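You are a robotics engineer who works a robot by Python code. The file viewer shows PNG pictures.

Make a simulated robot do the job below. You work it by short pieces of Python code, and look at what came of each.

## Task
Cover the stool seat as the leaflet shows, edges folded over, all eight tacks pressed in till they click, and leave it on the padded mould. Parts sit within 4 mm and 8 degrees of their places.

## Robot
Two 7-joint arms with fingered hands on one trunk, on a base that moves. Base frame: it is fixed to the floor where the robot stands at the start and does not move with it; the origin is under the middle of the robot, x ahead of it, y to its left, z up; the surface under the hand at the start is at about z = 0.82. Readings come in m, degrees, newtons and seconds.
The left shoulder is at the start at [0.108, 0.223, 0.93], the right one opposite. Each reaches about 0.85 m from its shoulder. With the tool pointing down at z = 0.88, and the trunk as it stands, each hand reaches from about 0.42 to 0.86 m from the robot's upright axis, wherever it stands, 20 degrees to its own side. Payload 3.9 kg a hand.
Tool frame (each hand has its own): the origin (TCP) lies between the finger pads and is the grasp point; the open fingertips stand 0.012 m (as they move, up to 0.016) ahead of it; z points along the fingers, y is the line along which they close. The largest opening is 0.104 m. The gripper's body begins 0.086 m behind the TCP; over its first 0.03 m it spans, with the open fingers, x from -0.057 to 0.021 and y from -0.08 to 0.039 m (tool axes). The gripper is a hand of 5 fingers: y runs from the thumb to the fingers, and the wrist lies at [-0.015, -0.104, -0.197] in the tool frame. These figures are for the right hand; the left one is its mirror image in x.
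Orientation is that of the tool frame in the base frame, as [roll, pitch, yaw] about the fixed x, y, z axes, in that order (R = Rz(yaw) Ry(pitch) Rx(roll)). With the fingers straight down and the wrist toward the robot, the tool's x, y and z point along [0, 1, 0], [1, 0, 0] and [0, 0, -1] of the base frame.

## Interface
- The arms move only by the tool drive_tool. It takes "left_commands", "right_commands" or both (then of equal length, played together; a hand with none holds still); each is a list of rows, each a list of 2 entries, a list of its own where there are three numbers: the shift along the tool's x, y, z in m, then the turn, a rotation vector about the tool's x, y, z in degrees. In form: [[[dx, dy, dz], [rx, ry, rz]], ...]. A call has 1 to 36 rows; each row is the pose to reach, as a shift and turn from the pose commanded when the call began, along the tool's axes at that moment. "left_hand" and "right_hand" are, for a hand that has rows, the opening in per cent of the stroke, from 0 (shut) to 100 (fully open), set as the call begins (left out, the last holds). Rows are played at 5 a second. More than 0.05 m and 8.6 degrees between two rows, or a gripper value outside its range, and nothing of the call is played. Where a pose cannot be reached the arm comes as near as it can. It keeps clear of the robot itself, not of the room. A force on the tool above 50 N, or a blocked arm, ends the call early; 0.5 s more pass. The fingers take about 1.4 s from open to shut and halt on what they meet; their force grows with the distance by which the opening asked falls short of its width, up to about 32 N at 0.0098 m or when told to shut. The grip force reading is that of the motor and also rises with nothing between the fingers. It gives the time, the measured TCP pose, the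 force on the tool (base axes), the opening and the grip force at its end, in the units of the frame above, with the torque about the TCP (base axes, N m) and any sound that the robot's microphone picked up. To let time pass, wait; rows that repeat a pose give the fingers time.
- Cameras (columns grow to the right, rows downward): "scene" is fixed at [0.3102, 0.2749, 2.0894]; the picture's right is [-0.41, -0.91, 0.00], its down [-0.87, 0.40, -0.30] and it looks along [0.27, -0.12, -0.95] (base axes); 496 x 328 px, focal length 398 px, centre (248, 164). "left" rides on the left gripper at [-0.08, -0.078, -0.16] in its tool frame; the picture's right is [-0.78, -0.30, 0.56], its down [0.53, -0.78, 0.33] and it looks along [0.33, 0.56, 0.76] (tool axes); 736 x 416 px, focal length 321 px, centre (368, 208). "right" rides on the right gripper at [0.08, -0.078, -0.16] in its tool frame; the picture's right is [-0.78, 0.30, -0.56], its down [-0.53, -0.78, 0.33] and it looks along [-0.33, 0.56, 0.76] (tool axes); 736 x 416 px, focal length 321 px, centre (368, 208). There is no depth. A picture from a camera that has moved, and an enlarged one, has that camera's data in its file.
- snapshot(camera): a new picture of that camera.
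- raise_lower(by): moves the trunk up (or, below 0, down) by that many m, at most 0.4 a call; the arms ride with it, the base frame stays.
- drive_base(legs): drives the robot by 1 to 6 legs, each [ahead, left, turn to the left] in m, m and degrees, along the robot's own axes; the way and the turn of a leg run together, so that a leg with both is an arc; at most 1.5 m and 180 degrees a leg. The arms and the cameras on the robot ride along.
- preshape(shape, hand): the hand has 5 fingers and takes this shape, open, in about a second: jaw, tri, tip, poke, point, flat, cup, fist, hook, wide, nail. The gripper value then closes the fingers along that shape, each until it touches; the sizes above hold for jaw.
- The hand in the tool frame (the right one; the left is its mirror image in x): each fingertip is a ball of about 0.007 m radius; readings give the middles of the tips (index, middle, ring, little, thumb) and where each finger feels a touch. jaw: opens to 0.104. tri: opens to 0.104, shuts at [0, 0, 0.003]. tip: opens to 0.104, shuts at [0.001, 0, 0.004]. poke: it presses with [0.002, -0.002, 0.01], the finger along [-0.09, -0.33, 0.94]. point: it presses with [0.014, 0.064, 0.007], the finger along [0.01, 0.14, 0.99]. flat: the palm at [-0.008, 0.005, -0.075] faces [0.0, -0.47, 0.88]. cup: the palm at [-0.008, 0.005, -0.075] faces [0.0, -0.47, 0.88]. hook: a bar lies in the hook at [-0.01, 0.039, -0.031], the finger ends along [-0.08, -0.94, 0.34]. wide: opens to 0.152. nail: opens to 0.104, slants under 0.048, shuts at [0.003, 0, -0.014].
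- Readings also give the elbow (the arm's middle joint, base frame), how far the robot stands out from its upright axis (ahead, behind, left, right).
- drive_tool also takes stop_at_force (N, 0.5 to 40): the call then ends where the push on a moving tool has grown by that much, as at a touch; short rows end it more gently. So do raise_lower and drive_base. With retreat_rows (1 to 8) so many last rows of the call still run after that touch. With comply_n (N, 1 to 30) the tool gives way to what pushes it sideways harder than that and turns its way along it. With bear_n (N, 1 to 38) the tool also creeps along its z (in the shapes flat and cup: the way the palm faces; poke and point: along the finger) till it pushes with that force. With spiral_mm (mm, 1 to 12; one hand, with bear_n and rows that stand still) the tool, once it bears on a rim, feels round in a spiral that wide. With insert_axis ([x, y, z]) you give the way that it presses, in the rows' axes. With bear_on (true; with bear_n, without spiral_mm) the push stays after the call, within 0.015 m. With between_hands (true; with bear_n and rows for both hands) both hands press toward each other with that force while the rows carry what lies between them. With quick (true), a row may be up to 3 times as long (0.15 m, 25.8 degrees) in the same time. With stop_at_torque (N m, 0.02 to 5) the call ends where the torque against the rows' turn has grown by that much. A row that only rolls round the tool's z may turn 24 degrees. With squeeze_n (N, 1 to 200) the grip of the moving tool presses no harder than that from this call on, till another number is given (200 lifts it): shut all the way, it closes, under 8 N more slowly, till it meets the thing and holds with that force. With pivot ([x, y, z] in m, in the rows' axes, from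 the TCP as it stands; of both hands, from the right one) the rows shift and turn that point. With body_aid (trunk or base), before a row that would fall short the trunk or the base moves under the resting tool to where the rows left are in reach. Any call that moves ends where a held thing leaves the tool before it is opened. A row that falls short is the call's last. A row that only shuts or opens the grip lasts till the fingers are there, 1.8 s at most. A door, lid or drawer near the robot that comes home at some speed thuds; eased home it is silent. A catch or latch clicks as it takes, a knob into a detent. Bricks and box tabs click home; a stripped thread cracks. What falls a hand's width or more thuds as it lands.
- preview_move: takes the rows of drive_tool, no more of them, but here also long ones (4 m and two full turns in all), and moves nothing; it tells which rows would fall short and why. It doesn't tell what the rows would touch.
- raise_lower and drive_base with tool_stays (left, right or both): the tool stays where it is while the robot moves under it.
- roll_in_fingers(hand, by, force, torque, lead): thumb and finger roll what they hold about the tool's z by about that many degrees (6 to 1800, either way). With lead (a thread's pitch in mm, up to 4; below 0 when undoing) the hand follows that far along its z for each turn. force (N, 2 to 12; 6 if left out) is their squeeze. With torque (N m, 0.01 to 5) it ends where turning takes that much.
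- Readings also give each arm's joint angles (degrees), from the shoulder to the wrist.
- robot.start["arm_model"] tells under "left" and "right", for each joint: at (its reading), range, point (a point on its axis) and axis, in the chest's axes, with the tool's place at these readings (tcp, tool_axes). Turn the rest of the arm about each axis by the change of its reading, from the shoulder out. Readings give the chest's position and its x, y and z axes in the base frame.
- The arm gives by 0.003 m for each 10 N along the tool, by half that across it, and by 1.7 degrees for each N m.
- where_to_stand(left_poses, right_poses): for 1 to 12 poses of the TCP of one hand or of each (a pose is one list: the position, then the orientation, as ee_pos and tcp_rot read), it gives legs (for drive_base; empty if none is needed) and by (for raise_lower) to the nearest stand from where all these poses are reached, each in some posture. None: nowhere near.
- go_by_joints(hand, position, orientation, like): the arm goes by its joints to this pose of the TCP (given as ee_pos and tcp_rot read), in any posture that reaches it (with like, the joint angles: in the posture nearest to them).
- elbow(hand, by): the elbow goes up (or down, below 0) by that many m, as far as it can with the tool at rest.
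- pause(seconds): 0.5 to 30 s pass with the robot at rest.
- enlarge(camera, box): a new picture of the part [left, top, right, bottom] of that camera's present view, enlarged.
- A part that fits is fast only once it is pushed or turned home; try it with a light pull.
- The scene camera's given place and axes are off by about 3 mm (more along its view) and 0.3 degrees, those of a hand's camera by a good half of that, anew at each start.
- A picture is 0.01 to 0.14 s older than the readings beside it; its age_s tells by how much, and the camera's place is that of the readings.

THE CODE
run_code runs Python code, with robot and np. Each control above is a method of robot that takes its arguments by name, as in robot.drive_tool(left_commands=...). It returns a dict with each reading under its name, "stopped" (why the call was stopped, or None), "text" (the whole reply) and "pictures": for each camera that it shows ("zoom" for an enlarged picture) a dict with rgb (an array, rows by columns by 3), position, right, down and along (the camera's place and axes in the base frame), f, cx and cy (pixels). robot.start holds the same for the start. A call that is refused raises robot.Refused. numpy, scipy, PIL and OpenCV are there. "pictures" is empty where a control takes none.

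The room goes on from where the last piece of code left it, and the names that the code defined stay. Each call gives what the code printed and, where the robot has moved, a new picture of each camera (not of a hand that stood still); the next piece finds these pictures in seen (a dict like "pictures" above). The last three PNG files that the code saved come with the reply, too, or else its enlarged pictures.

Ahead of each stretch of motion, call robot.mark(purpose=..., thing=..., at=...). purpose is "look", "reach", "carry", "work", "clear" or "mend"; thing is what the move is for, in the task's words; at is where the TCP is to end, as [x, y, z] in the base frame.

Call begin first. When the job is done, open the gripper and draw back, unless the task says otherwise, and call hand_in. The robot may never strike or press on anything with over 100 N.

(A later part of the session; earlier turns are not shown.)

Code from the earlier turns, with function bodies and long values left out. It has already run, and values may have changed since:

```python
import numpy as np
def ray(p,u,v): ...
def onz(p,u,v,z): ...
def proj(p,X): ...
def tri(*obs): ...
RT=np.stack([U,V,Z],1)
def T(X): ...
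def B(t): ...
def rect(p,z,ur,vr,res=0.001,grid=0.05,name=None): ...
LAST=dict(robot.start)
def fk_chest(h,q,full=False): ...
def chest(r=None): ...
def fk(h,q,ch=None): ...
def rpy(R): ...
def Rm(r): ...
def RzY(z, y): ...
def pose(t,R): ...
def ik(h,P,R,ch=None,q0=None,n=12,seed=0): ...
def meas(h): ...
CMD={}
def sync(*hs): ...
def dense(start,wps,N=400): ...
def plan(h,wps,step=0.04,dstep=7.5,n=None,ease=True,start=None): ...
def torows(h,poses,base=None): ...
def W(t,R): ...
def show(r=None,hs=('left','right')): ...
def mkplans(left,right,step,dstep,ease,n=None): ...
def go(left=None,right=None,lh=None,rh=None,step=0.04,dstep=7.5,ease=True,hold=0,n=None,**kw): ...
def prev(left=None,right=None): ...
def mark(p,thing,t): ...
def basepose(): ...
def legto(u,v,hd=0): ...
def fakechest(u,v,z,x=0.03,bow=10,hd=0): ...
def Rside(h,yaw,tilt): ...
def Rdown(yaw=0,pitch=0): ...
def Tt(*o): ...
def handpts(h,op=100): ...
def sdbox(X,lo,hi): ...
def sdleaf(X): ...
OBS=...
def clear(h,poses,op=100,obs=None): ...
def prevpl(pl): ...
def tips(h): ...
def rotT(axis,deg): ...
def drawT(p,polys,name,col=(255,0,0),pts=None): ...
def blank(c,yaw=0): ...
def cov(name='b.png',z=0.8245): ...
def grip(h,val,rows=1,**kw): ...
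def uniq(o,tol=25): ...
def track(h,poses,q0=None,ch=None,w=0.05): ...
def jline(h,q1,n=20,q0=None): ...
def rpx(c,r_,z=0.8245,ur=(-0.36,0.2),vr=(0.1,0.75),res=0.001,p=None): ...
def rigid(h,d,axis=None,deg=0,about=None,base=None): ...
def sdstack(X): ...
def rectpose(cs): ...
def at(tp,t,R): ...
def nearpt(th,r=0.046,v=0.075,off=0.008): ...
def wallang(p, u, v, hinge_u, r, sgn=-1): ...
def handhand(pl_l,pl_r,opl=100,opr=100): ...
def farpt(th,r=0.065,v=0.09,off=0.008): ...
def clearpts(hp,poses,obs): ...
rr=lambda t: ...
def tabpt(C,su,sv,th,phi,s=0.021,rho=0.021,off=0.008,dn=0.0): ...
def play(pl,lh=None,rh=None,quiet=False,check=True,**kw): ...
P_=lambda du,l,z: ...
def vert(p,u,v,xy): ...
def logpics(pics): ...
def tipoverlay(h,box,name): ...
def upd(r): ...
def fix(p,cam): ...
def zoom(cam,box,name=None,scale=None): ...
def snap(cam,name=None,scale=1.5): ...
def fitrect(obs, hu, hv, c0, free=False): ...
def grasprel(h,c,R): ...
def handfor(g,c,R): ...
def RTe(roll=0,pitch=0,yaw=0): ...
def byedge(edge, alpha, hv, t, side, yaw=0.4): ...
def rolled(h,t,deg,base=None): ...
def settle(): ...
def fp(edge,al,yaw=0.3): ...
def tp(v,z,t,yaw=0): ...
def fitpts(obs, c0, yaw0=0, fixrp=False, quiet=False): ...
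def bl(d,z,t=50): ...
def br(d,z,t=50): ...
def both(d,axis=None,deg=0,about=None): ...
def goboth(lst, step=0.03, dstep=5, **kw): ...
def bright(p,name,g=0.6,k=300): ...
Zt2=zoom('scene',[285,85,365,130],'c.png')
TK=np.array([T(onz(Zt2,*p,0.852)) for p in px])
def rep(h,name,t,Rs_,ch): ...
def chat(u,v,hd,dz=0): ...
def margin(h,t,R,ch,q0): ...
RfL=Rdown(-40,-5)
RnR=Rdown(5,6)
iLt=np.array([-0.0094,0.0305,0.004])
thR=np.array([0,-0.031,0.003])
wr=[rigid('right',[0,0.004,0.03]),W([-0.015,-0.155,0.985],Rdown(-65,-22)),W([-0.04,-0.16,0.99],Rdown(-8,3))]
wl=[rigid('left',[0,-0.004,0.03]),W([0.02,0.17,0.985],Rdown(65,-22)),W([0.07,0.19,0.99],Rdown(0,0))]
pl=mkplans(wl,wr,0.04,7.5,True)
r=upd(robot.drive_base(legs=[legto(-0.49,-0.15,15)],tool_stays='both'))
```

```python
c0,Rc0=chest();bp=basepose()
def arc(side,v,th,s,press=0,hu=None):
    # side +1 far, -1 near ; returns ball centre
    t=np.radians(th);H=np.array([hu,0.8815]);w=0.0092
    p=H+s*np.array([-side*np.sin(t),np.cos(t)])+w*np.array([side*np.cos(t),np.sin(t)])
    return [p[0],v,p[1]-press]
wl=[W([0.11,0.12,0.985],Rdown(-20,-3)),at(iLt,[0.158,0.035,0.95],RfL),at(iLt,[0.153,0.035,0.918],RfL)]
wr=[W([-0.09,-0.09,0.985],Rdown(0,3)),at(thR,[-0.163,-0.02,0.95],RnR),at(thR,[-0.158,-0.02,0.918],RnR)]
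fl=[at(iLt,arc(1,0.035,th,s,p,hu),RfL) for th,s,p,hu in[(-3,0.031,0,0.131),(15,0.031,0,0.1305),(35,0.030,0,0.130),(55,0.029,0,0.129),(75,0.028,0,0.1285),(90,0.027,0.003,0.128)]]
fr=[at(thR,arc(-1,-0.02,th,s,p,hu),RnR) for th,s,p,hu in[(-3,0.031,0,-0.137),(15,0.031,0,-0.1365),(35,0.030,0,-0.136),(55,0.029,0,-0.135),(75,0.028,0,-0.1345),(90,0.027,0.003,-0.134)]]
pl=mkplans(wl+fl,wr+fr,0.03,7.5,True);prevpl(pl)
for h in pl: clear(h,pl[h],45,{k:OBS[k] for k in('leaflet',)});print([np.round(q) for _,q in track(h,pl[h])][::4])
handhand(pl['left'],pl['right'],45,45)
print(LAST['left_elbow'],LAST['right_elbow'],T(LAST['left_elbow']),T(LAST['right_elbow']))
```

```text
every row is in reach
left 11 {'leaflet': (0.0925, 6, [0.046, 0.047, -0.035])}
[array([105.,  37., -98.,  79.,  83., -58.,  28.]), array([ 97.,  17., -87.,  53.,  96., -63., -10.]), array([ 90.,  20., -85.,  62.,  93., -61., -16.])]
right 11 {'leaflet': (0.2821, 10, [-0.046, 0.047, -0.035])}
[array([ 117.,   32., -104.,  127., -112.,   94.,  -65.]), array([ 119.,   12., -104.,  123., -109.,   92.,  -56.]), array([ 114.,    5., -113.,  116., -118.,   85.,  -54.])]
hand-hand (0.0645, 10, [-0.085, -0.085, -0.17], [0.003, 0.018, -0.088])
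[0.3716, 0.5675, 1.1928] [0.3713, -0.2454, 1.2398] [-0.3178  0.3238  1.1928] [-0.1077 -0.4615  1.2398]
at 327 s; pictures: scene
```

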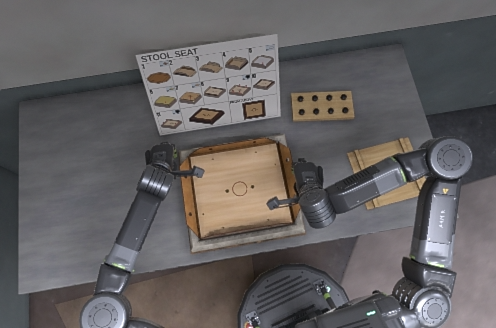

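```python
mark('reach','near and far flaps',T(wl[-1][0]))
r=go(left=wl,right=wr,step=0.03)
print(tips('left')[[0,1,4]],tips('right')[[0,1,4]])
Lb5=snap('left','a.png');Rb5=snap('right','b.png')
```

```text
t=329.3 stopped: None
  left T [0.1365 0.0608 0.9243] dcmd [ 0.4 -0.7 -0.3] 0.5deg F [-0.6 -0.2 -0.2] M [-0.01 -0.01 -0.01] w 0.0473 g 0.1 q [ 93  13 -88  49  99 -60 -23]
  right T [-0.1267 -0.0178  0.9253] dcmd [ 0.9 -0.5  1.1] 0.3deg F [-0.2  0.5 -0.5] M [ 0.01 -0.01  0.02] w 0.0468 g 0.0 q [ 108    4 -106  121 -120   96  -51]
  > left joints allow a turn about the tool's z of: [20.0, -110.0]
  > right joints allow a turn about the tool's z of: [260.0, -80.0]
[[0.1542 0.0344 0.9181]
 [0.1656 0.0485 0.9176]
 [0.1127 0.0809 0.9241]] [[-0.0962 -0.0064  0.9253]
 [-0.0944 -0.0251  0.9245]
 [-0.157  -0.02    0.9188]]
at 329 s; pictures: scene, right, left, a.png, b.png
```

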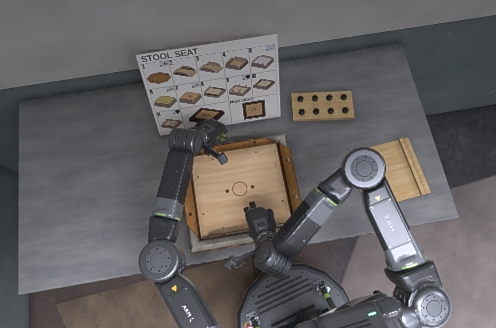

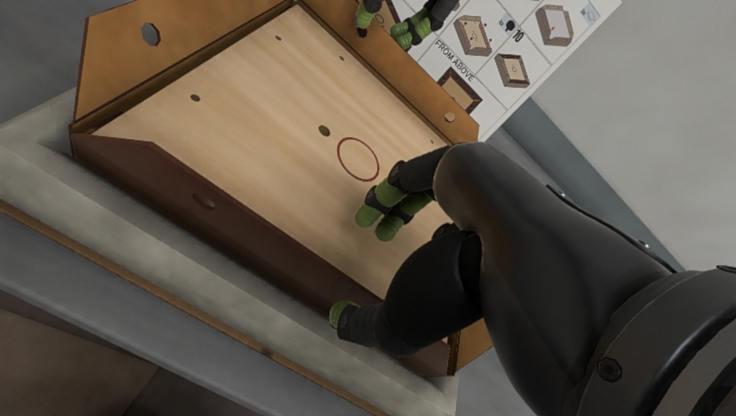

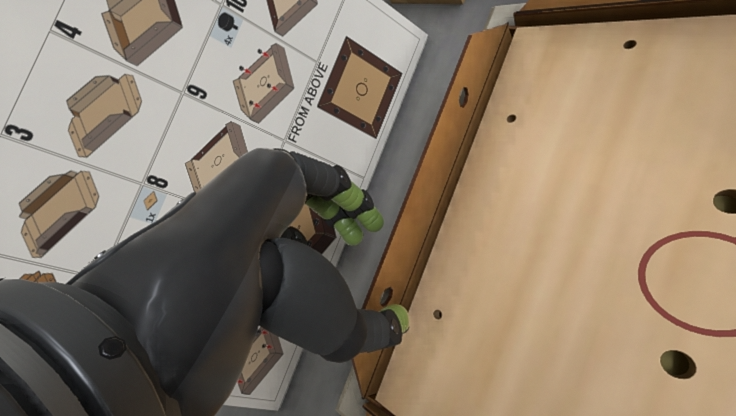

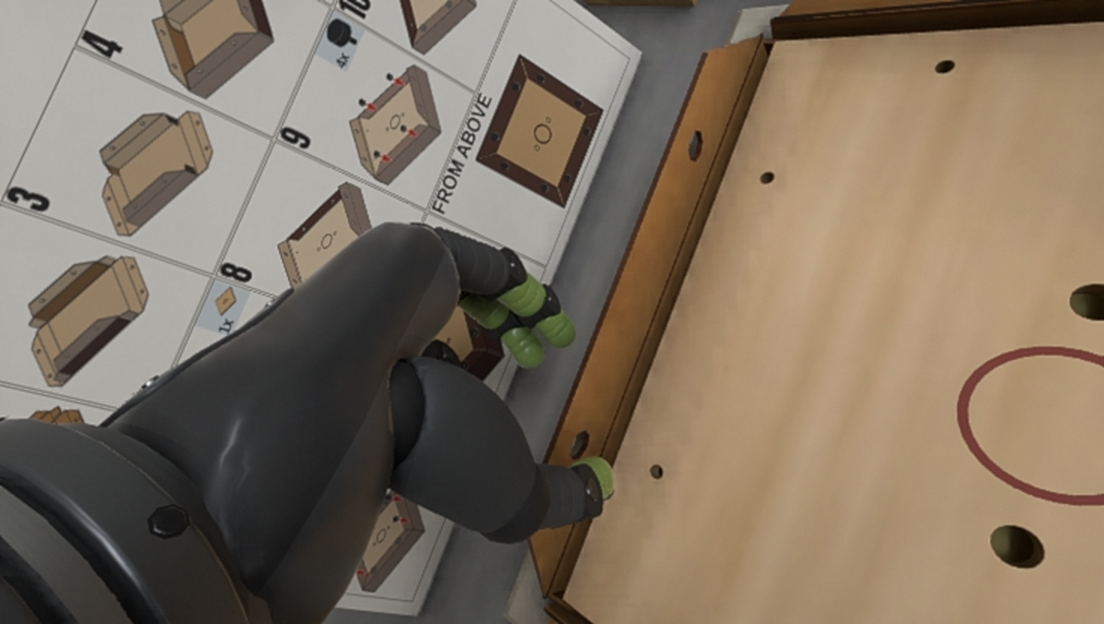

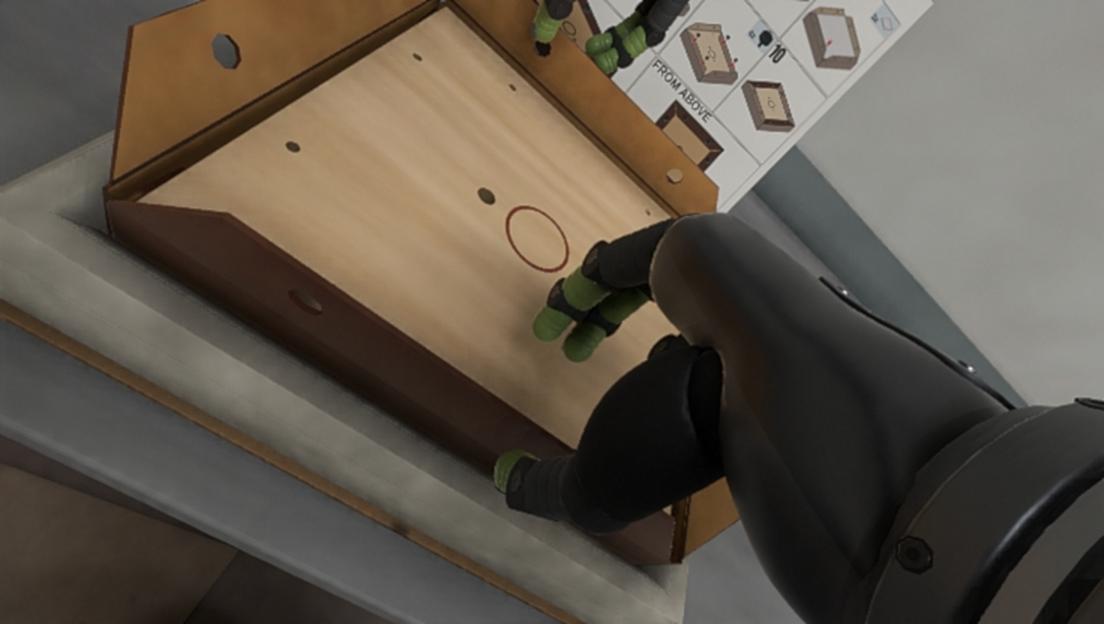

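```python
sync()
pl=mkplans(fl,fr,0.007,7.5,False)
for h in pl: pl[h]=pl[h]+[pl[h][-1]]*3
mark('work','near and far flaps',T(fl[-1][0]))
r=play(pl,stop_at_force=14)
print(tips('left')[[0,1,4]],tips('right')[[0,1,4]])
Lb5=snap('left','a.png');Rb5=snap('right','b.png');Sb5=zoom('scene',[170,115,330,255],'c.png')
```

```text
t=333.1 stopped: None
  left T [0.0853 0.0602 0.8976] dcmd [ 1.2 -1.3  3.3] 0.9deg F [1.6 0.4 4.6] M [-0.04 -0.11  0.02] w 0.0466 g 0.1 q [ 93  24 -93  70  95 -54 -11]
  right T [-0.0751 -0.0151  0.8973] dcmd [1.5 2.3 3.4] 0.4deg F [ 1.6 -1.1  9.8] M [0.   0.26 0.05] w 0.0444 g 0.0 q [ 106    8 -110  115 -126   89  -57]
  > left_mean force: [0.97, -0.21, 4.15]
  > left_touch: [[-0.0109, 0.033, 0.0118], [0.0121, 0.0295, 0.0125], -, -, -]
  > right_mean force: [-0.1, -0.68, 8.7]
  > right_touch: [-, -, -, -, [0.0033, -0.0301, 0.0123]]
  > left joints allow a turn about the tool's z of: [40.0, -140.0]
  > right joints allow a turn about the tool's z of: [260.0, -80.0]
[[0.1031 0.0337 0.8921]
 [0.1135 0.0476 0.8911]
 [0.0615 0.0803 0.8967]] [[-0.0448 -0.0034  0.8976]
 [-0.0428 -0.0221  0.8967]
 [-0.1022 -0.0185  0.8918]]
at 333 s; pictures: scene, right, left, a.png, b.png, c.png
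```

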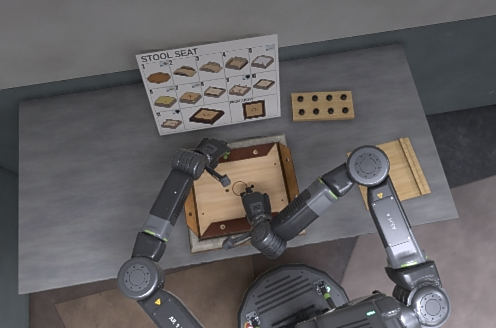

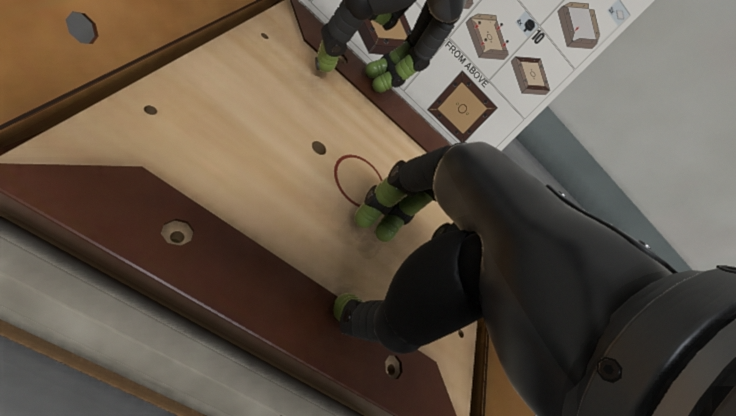

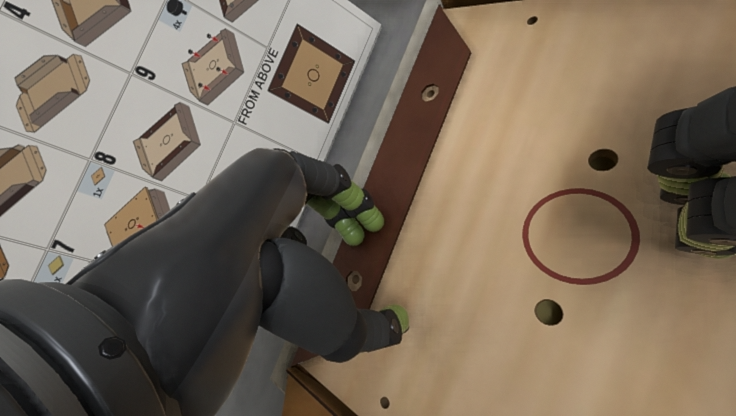

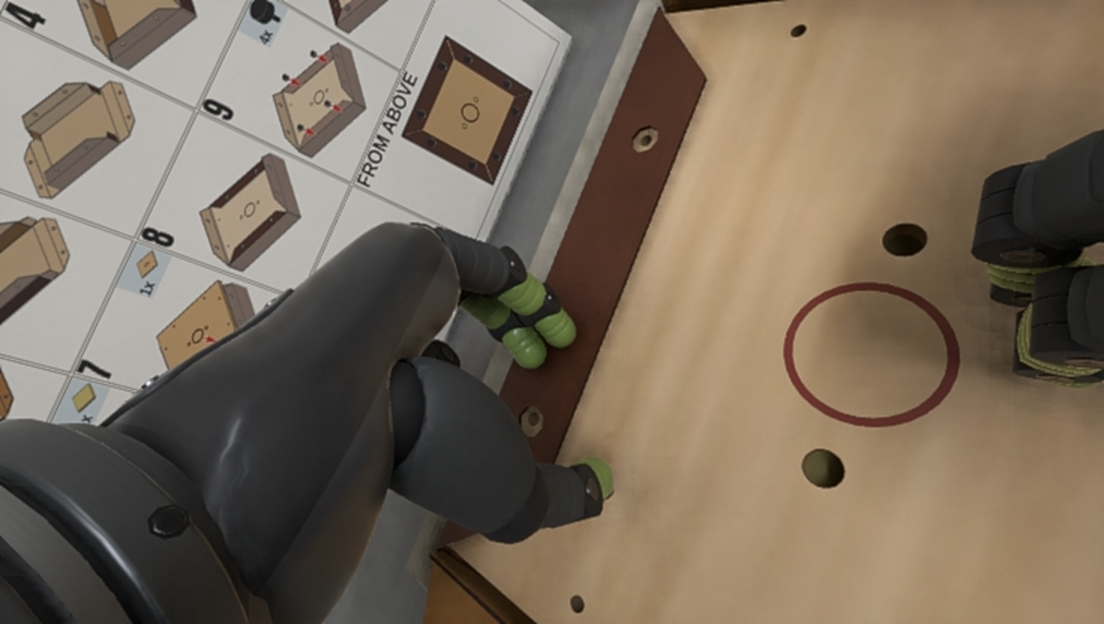

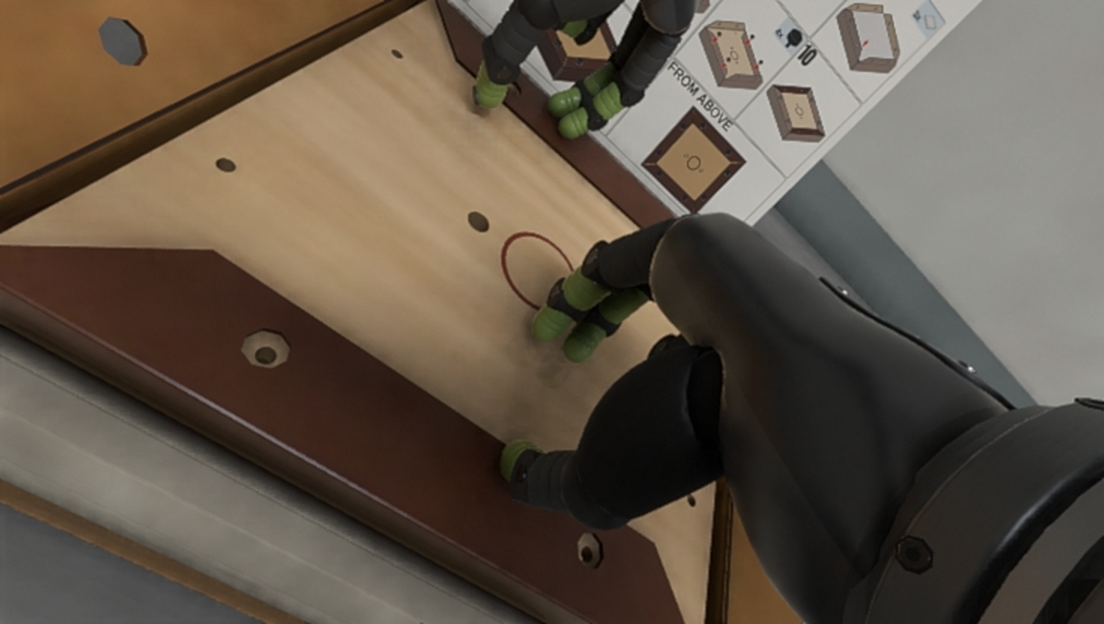

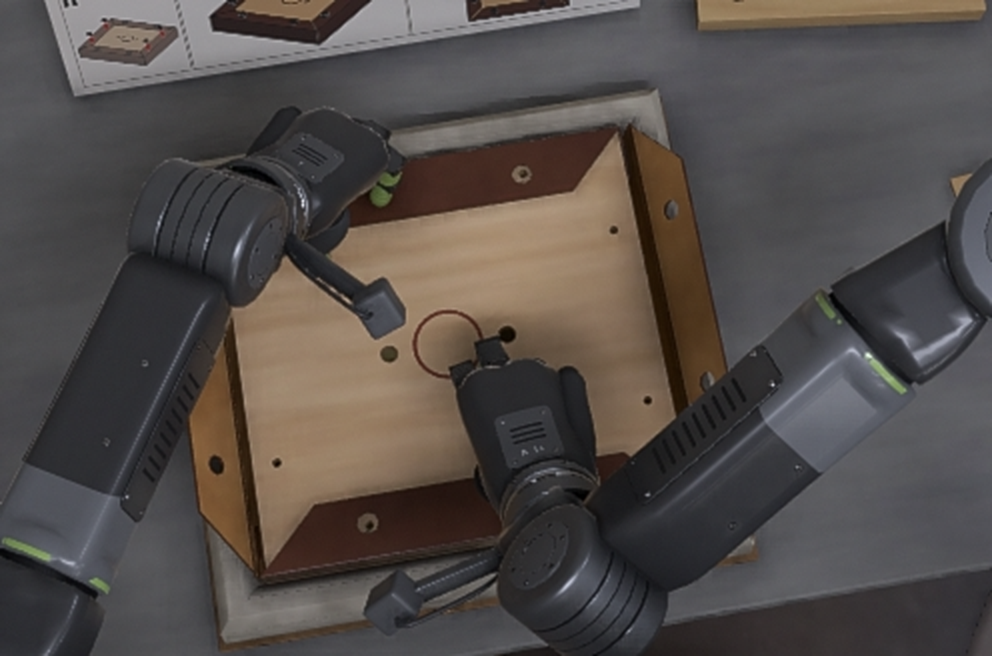

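```python
sync('right')
TKh=TK+[-0.004,0.003,0]
RT0=Rdown(-12,0)
tk=TKh[0]
wr=[rigid('right',[-0.004,0,0.03]),W([-0.04,-0.07,0.965],Rdown(3,3)),W([0.12,-0.20,0.97],Rdown(-6,0)),W([tk[0]-0.01,tk[1],0.93],RT0),W([tk[0],tk[1],0.90],RT0)]
pl={'right':plan('right',wr,0.04,7)};prevpl(pl)
clear('right',pl['right'],40,{k:OBS[k] for k in('leaflet','box')});handhand([CMD['left']],pl['right'],45,45)
print([np.round(q) for _,q in track('right',pl['right'])][::3])
```

```text
every row is in reach
right 15 {'leaflet': (0.0583, 14, [0.01, 0.028, -0.08]), 'box': (-0.0179, 0, [0.0, -0.028, 0.003])}
hand-hand (0.0355, 1, [-0.085, -0.085, -0.17], [0.003, 0.018, -0.088])
[array([ 109.,    8., -109.,  114., -122.,   89.,  -59.]), array([ 115.,   24., -108.,  116., -115.,   84.,  -72.]), array([ 114.,   36., -110.,  108., -115.,   78.,  -86.]), array([ 110.,   38., -109.,   88., -113.,   71., -102.]), array([ 101.,   29., -106.,   56., -110.,   62., -119.])]
at 333 s; pictures: scene
```

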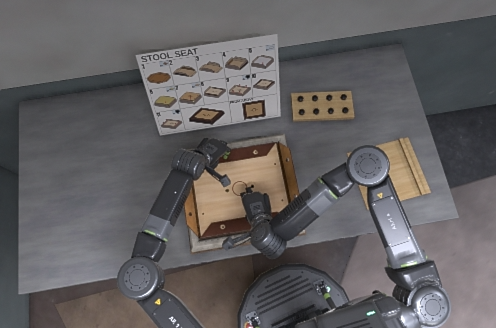

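```python
wr=[rigid('right',[-0.006,-0.003,0.028]),W([-0.05,-0.09,0.96],Rdown(3,3)),W([0.10,-0.21,0.97],Rdown(-6,0)),W([tk[0]-0.015,tk[1],0.935],RT0),W([tk[0],tk[1],0.90],RT0)]
pl={'right':plan('right',wr,0.04,7)};handhand([CMD['left']],pl['right'],45,45)
mark('reach','tack',[tk[0],tk[1],0.90])
r=play(pl,rh=36)
print(LAST['right_fingertips'])
Rt=snap('right','a.png');Sb5=zoom('scene',[170,115,330,255],'c.png')
```

```text
hand-hand (0.0472, 1, [-0.085, -0.085, -0.17], [0.003, 0.018, -0.088])
t=337.4 stopped: None
  right T [ 0.2824 -0.2533  0.8971] dcmd [-0.2  0.  -2.9] 0.4deg F [-0.1 -0.1  0.1] M [0.   0.03 0.02] w 0.0344 g 0.0 q [  98   27 -109   52 -110   57 -118]
  > left_touch: [[-0.012, 0.0324, 0.012], [0.0119, 0.0305, 0.012], -, -, -]
  > right joints allow a turn about the tool's z of: [30.0, -30.0]
[[0.0089, 0.0261, 0.0037], [-0.0098, 0.025, 0.0039], [-0.0252, -0.0073, -0.0549], [-0.0355, -0.0087, -0.0622], [-0.0004, -0.0259, 0.0031]]
at 337 s; pictures: scene, right, a.png, c.png
```

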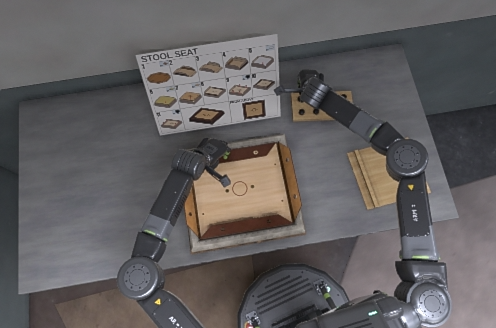

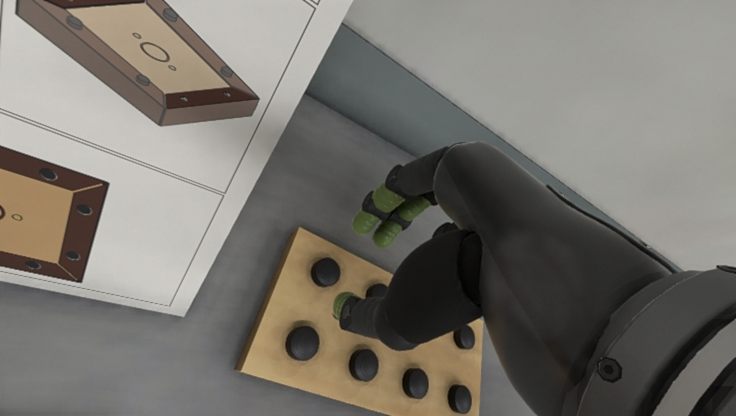

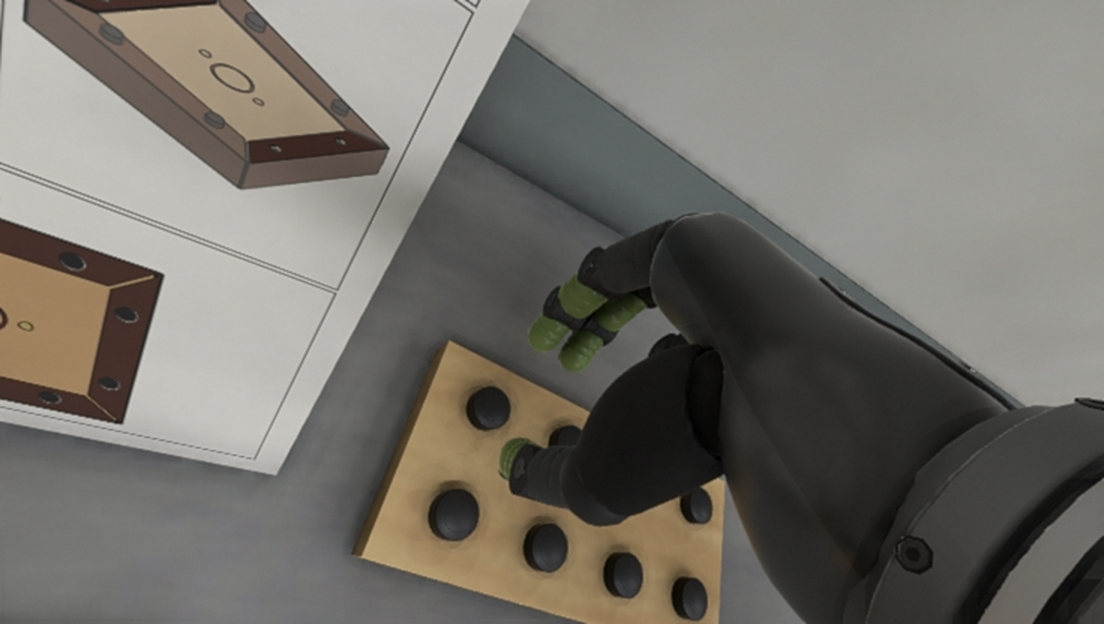

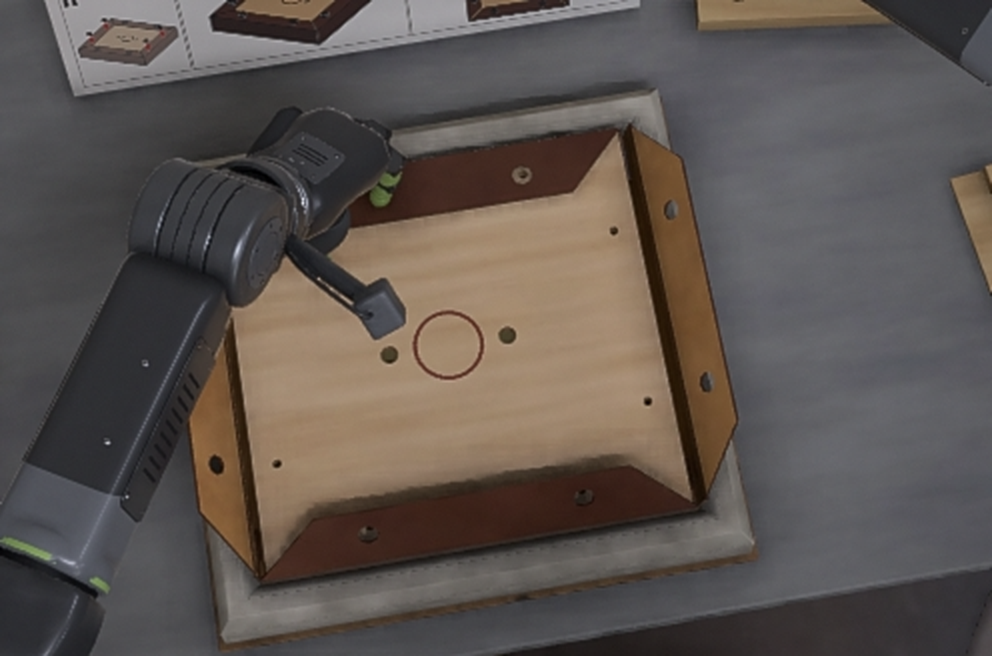

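```python
za=zoom('right',[235,222,385,375],None,1.5);bright(za,'a.png',0.55,300)
zb=zoom('right',[335,320,495,416],None,1.5);bright(zb,'b.png',0.55,300)
zc=zoom('right',[290,245,360,295],None,1.5);bright(zc,'c.png',0.55,300)
```

```text
at 337 s; pictures: a.png, b.png, c.png
```

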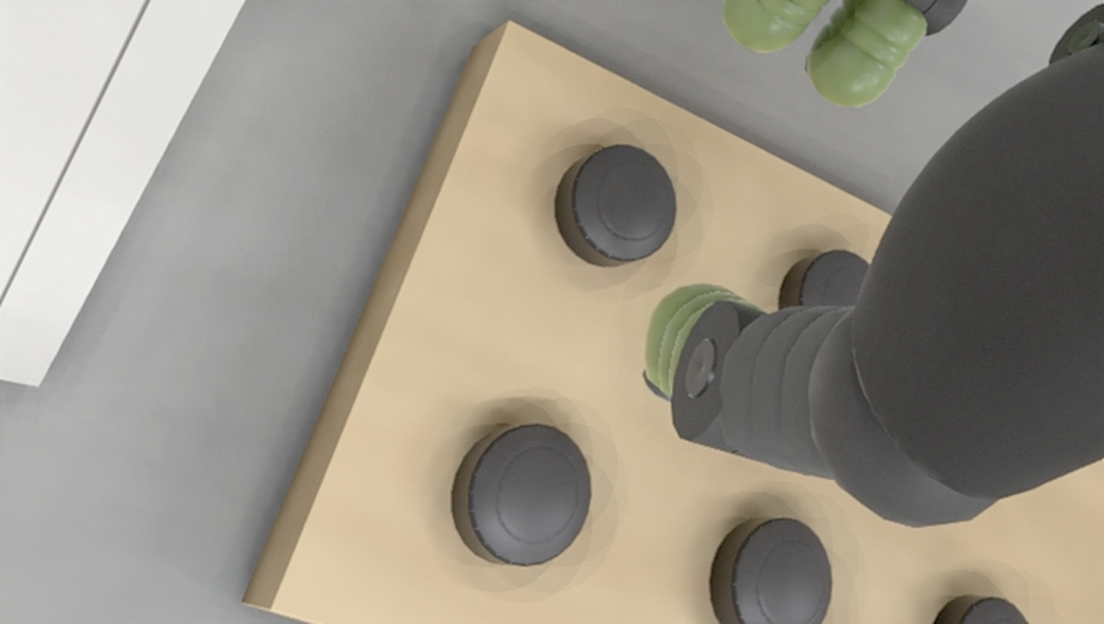

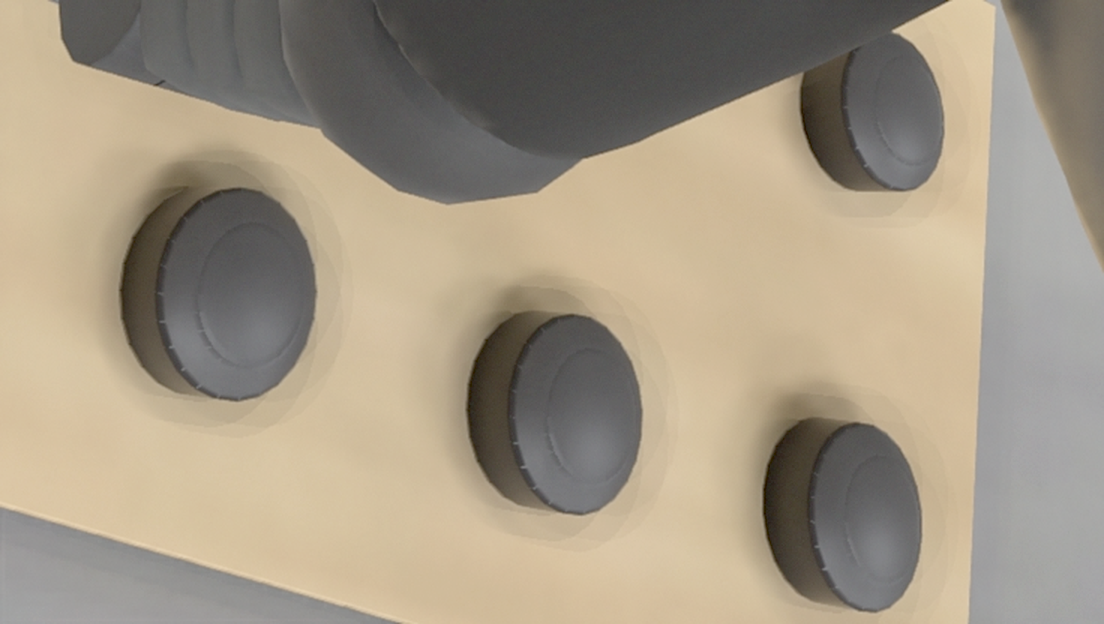

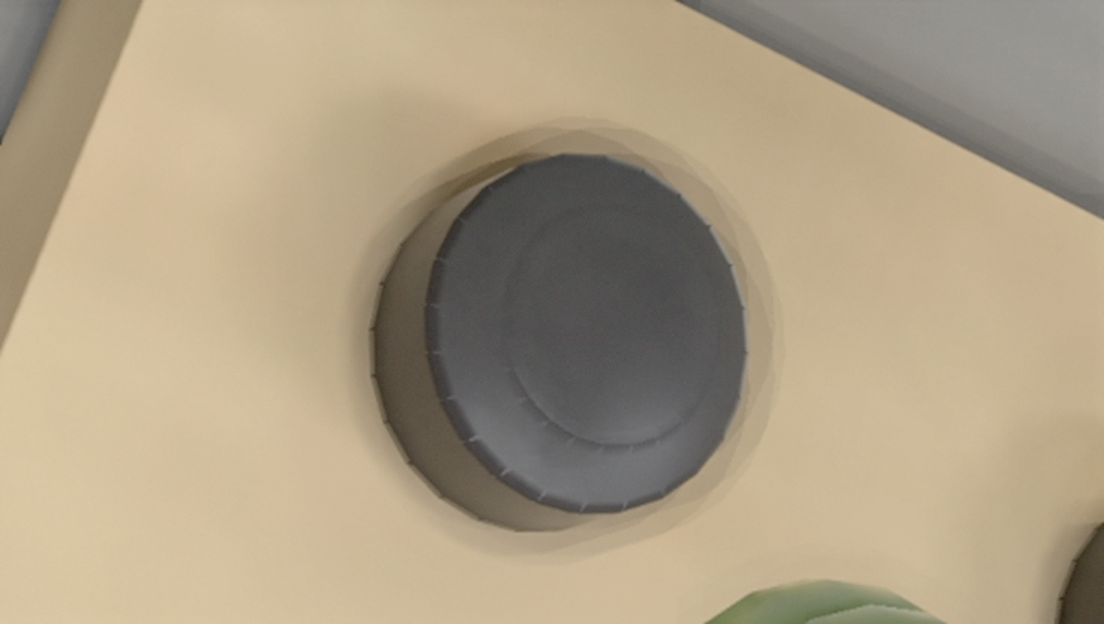

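```python
ob=[(zc,586.5,333.5,(0.025,0.075)),(za,530,494.5,(-0.025,0.075)),(zb,237.5,294.5,(-0.025,0.025)),(zb,575.5,414.5,(-0.025,-0.025)),(zb,866,517,(-0.025,-0.075)),(zb,893,111.5,(0.025,-0.075))]
cT,RTk=fitpts(ob,[0.25,-0.32,0.85],-7,True)
TKh=np.array([cT+RTk@[a,b,0] for a in(0.025,-0.025) for b in(0.075,0.025,-0.025,-0.075)]);print(TKh)
zr_=cT[2]
p0=T(onz(zc,586.5,333.5,zr_))
print('rim r',[np.linalg.norm(T(onz(zc,*p,zr_))-p0).round(4) for p in[(426,315),(747,335),(585,153),(605,514)]])
for zb_ in(0.006,0.007,0.008,0.009):
    print(zb_,[np.linalg.norm(T(onz(zc,*p,zr_-zb_))[:2]-p0[:2]).round(4) for p in[(371,350),(408,463),(482,520)]])
print('inner ring',[np.linalg.norm(T(onz(zc,*p,zr_+0.0012))[:2]-p0[:2]).round(4) for p in[(503,320),(615,449),(715,300),(600,207)]])
# holder top height from its size (scene) : corner px
X,e=Tt((za,510,20),(Zt2,78,152));print(X,e)
print('holder top at heads bottom?',T(onz(za,510,20,zr_-0.0075)),T(onz(za,270,610,zr_-0.0075)),vert(za,244,601,T(onz(za,270,610,zr_-0.0075))))
z=tipoverlay('right',[300,190,430,340],'a.png')
```

```text
centre [ 0.2518 -0.3238  0.848 ] rpy [-0.    0.   -7.05] res [ 0.1 -0.2  0.1  0.1 -0.   0.   0.1  0.1 -0.1  0.1 -0.  -0.1 -0.   0. ]
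[[ 0.2859 -0.2524  0.848 ]
 [ 0.2797 -0.3021  0.848 ]
 [ 0.2736 -0.3517  0.848 ]
 [ 0.2675 -0.4013  0.848 ]
 [ 0.2362 -0.2463  0.848 ]
 [ 0.2301 -0.2959  0.848 ]
 [ 0.224  -0.3455  0.848 ]
 [ 0.2178 -0.3952  0.848 ]]
rim r [np.float64(0.0102), np.float64(0.0107), np.float64(0.0106), np.float64(0.0103)]
0.006 [np.float64(0.0108), np.float64(0.0108), np.float64(0.0106)]
0.007 [np.float64(0.0103), np.float64(0.0103), np.float64(0.0102)]
0.008 [np.float64(0.0098), np.float64(0.0099), np.float64(0.01)]
0.009 [np.float64(0.0094), np.float64(0.0094), np.float64(0.0097)]
inner ring [np.float64(0.006), np.float64(0.0068), np.float64(0.0082), np.float64(0.0072)]
[ 0.3274 -0.2357  0.8144] [0.0018, 0.0018]
holder top at heads bottom? [ 0.3141 -0.2261  0.8405] [ 0.2155 -0.2137  0.8405] [ 0.2158 -0.2137  0.8249]
at 337 s; pictures: a.png
```

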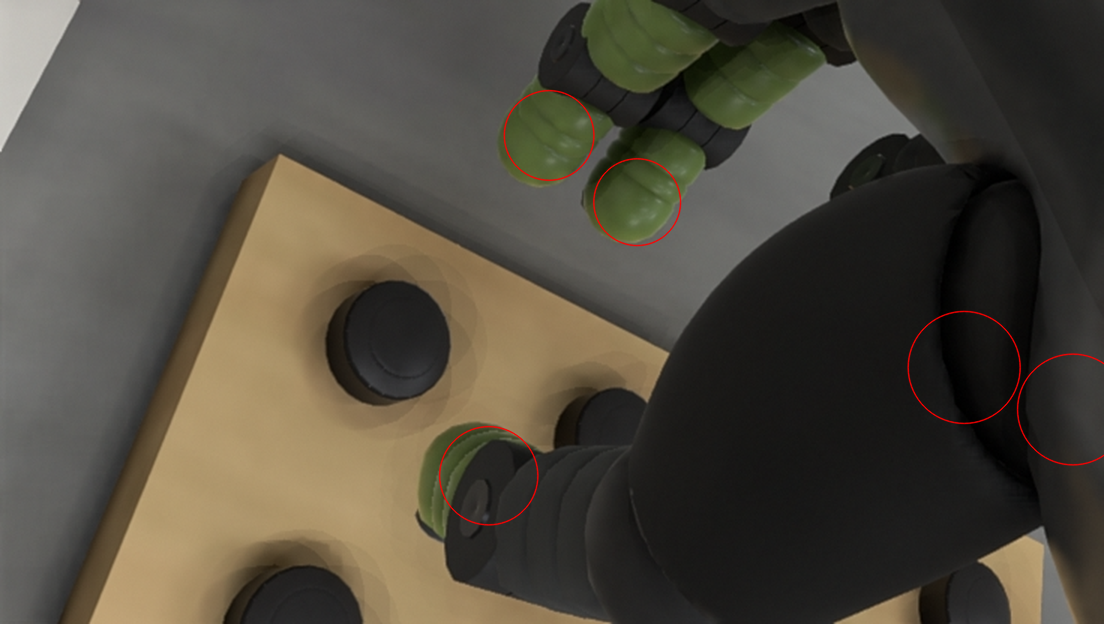

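```python
sync('right')
tk=TKh[0]-0.001*(RT0[:,1]@RT)
mark('reach','tack',[tk[0],tk[1],0.851])
r=go(right=[W([tk[0],tk[1],0.875],RT0),W([tk[0],tk[1],0.860],RT0)],step=0.014)
sync('right')
r=go(right=[W([tk[0],tk[1],0.846],RT0)],step=0.003,ease=False,stop_at_force=2.5)
z=zoom('right',[290,190,420,330],'a.png')
```

```text
t=338.8 stopped: None
  right T [ 0.2823 -0.2505  0.8602] dcmd [-2.6  1.7  0.2] 0.2deg F [ 0.3 -0.5  0.2] M [-0.01  0.02  0.01] w 0.0344 g 0.1 q [  94   26 -109   49 -111   53 -117]
  > left_touch: [-, [0.0117, 0.0278, 0.0118], -, -, -]
  > right joints allow a turn about the tool's z of: [30.0, -30.0]
t=340.3 stopped: stopped in row 5 (right hand): the force on the tool changed by as much as was asked; the commanded pose now lies on the row's line, as far along as the tool got
  right T [ 0.2846 -0.2535  0.8508] dcmd [-0.2 -1.3  4.8] 0.3deg F [1.6 0.7 1. ] M [0.   0.02 0.02] w 0.0348 g 0.1 q [  93   26 -109   48 -111   52 -117]
  > left_touch: [[-0.0131, 0.0315, 0.0116], [0.0071, 0.0279, 0.013], -, -, -]
  > right_touch: [-, -, -, -, [0.0042, -0.0295, 0.0121]]
  > right joints allow a turn about the tool's z of: [30.0, -30.0]
  > stopped in row 5 (right hand): the force on the tool changed by as much as was asked; the commanded pose now lies on the row's line, as far along as the tool got
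at 340 s; pictures: scene, right, a.png
```

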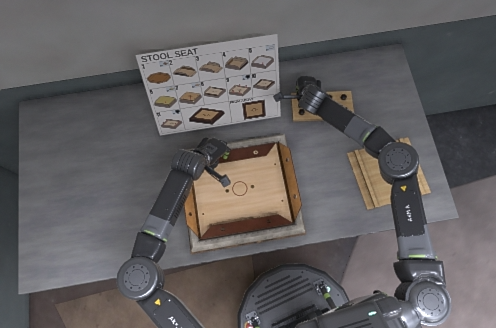

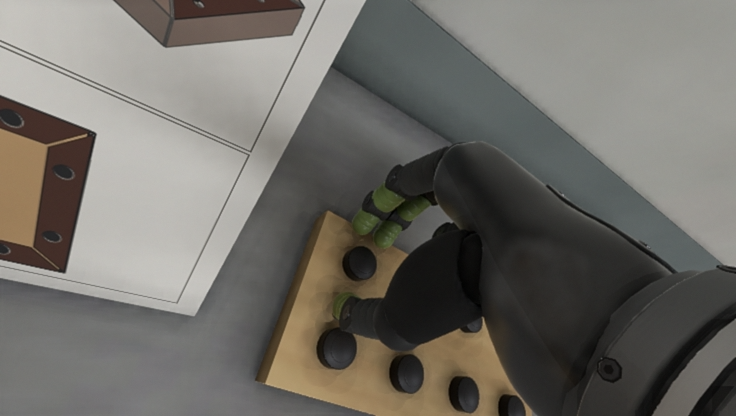

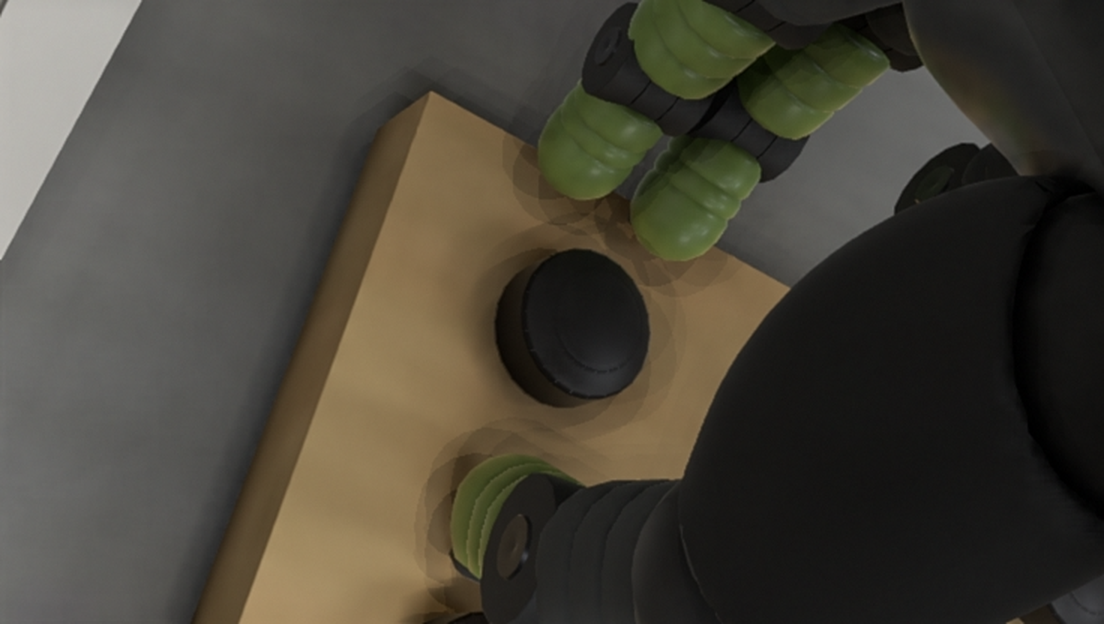

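```python
print(T(onz(z,586,324,0.848)))
r=play({'right':[rigid('right',[0,0,0.0004])]*2},rh=0,squeeze_n=8)
print(LAST['right_fingertips'])
z=zoom('right',[290,190,420,330],'a.png')
```

```text
[ 0.2849 -0.2533  0.848 ]
t=342.1 stopped: None
  right T [ 0.2848 -0.2531  0.8516] dcmd [0.1 0.3 0.4] 0.1deg F [-0.4 -0.7  0.8] M [0.02 0.01 0.01] w 0.0206 g 3.5 q [  93   26 -109   48 -111   52 -117]
  > left_touch: [[-0.0133, 0.0322, 0.0121], -, -, -, -]
  > right_touch: [-, [-0.0066, 0.0089, 0.0031], -, -, [-0.0002, -0.0102, 0.0051]]
  > right joints allow a turn about the tool's z of: [30.0, -30.0]
[[0.0091, 0.0213, 0.0029], [-0.0094, 0.0131, 0.0043], [-0.0247, -0.007, -0.0593], [-0.0364, -0.0086, -0.0653], [0.0, -0.0156, 0.003]]
at 342 s; pictures: scene, right, a.png
```

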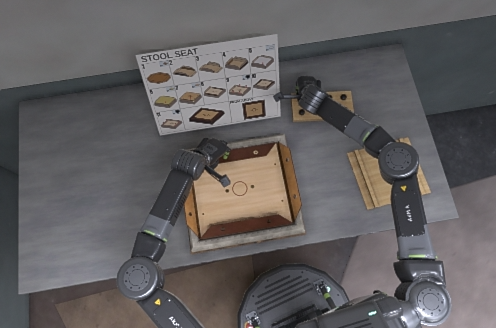

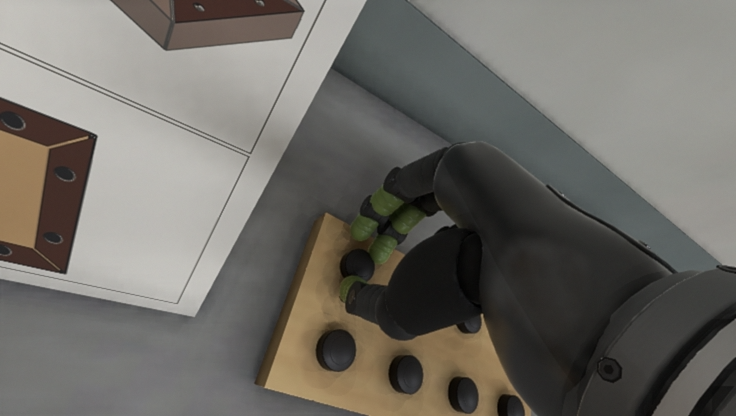

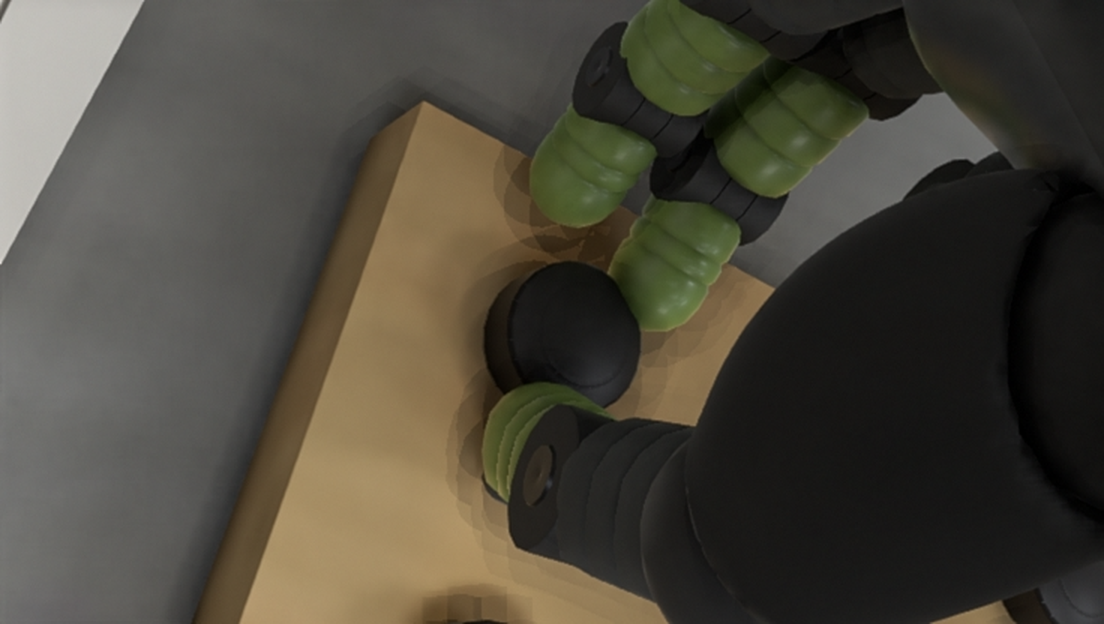

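```python
r=play({'right':[rigid('right',[0,0,0.0006])]*3},rh=0,squeeze_n=10)
print(LAST['right_fingertips'])
z=zoom('right',[290,190,420,330],'a.png')
```

```text
t=343.3 stopped: None
  right T [ 0.284  -0.2524  0.8522] dcmd [-0.6  1.1  0.4] 0.2deg F [-0.5 -0.7  1.6] M [-0.01  0.02 -0.01] w 0.0162 g 5.7 q [  93   26 -109   48 -111   53 -117]
  > left_mean force: [0.04, 0.78, 2.27]
  > left_touch: [[-0.0124, 0.0322, 0.0117], -, -, -, -]
  > right_mean force: [0.19, -0.58, 0.71]
  > right_touch: [-, [-0.0059, 0.0083, 0.0048], -, -, [0.0014, -0.0103, 0.0065]]
  > right joints allow a turn about the tool's z of: [30.0, -30.0]
[[0.0087, 0.0161, 0.0027], [-0.0091, 0.0125, 0.0056], [-0.0244, -0.0048, -0.0639], [-0.0374, -0.0052, -0.0702], [0.0003, -0.0146, 0.0039]]
at 343 s; pictures: scene, right, a.png
```

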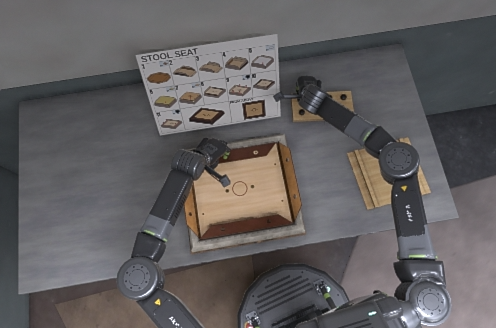

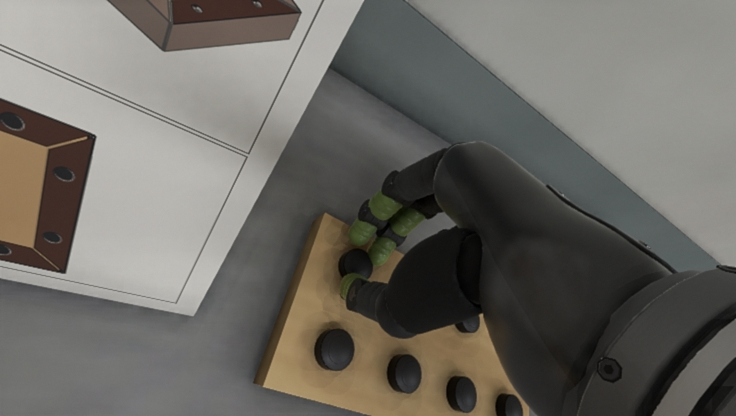

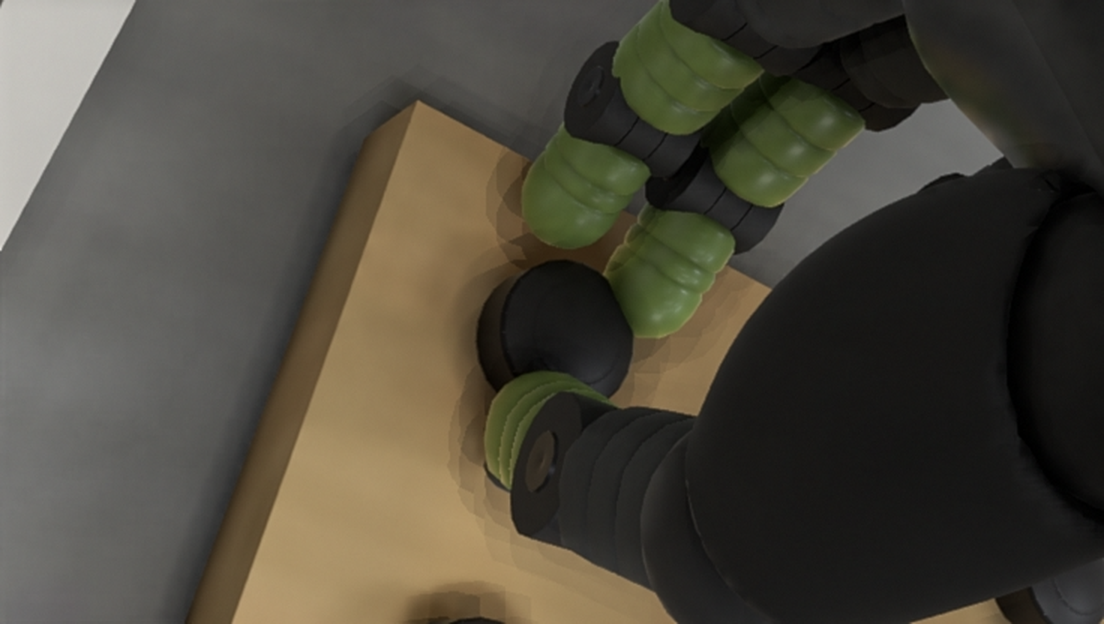

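```python
mark('mend','tack',[0.2835,-0.2533,0.8505])
sync('right')
r=play({'right':[CMD['right'],W([0.2835,-0.2530,0.8515],RT0),W([0.2835,-0.2530,0.8503],RT0)]},rh=25)
print(LAST['right_fingertips'])
z=zoom('right',[290,190,420,330],'a.png')
```

```text
t=345.3 stopped: None
  right T [ 0.2836 -0.2546  0.8509] dcmd [ 0.1 -1.6  0.6] 0.3deg F [-0.2 -0.1 -0.4] M [ 0.01 -0.02  0.01] w 0.0274 g 0.1 q [  93   26 -110   49 -112   52 -116]
  > left_touch: [[-0.0121, 0.0326, 0.0126], -, -, -, -]
  > right joints allow a turn about the tool's z of: [30.0, -30.0]
[[0.0086, 0.0203, 0.0041], [-0.0091, 0.0203, 0.0042], [-0.0246, -0.0065, -0.0555], [-0.0363, -0.0074, -0.062], [0.0, -0.021, 0.0024]]
at 345 s; pictures: scene, right, a.png
```

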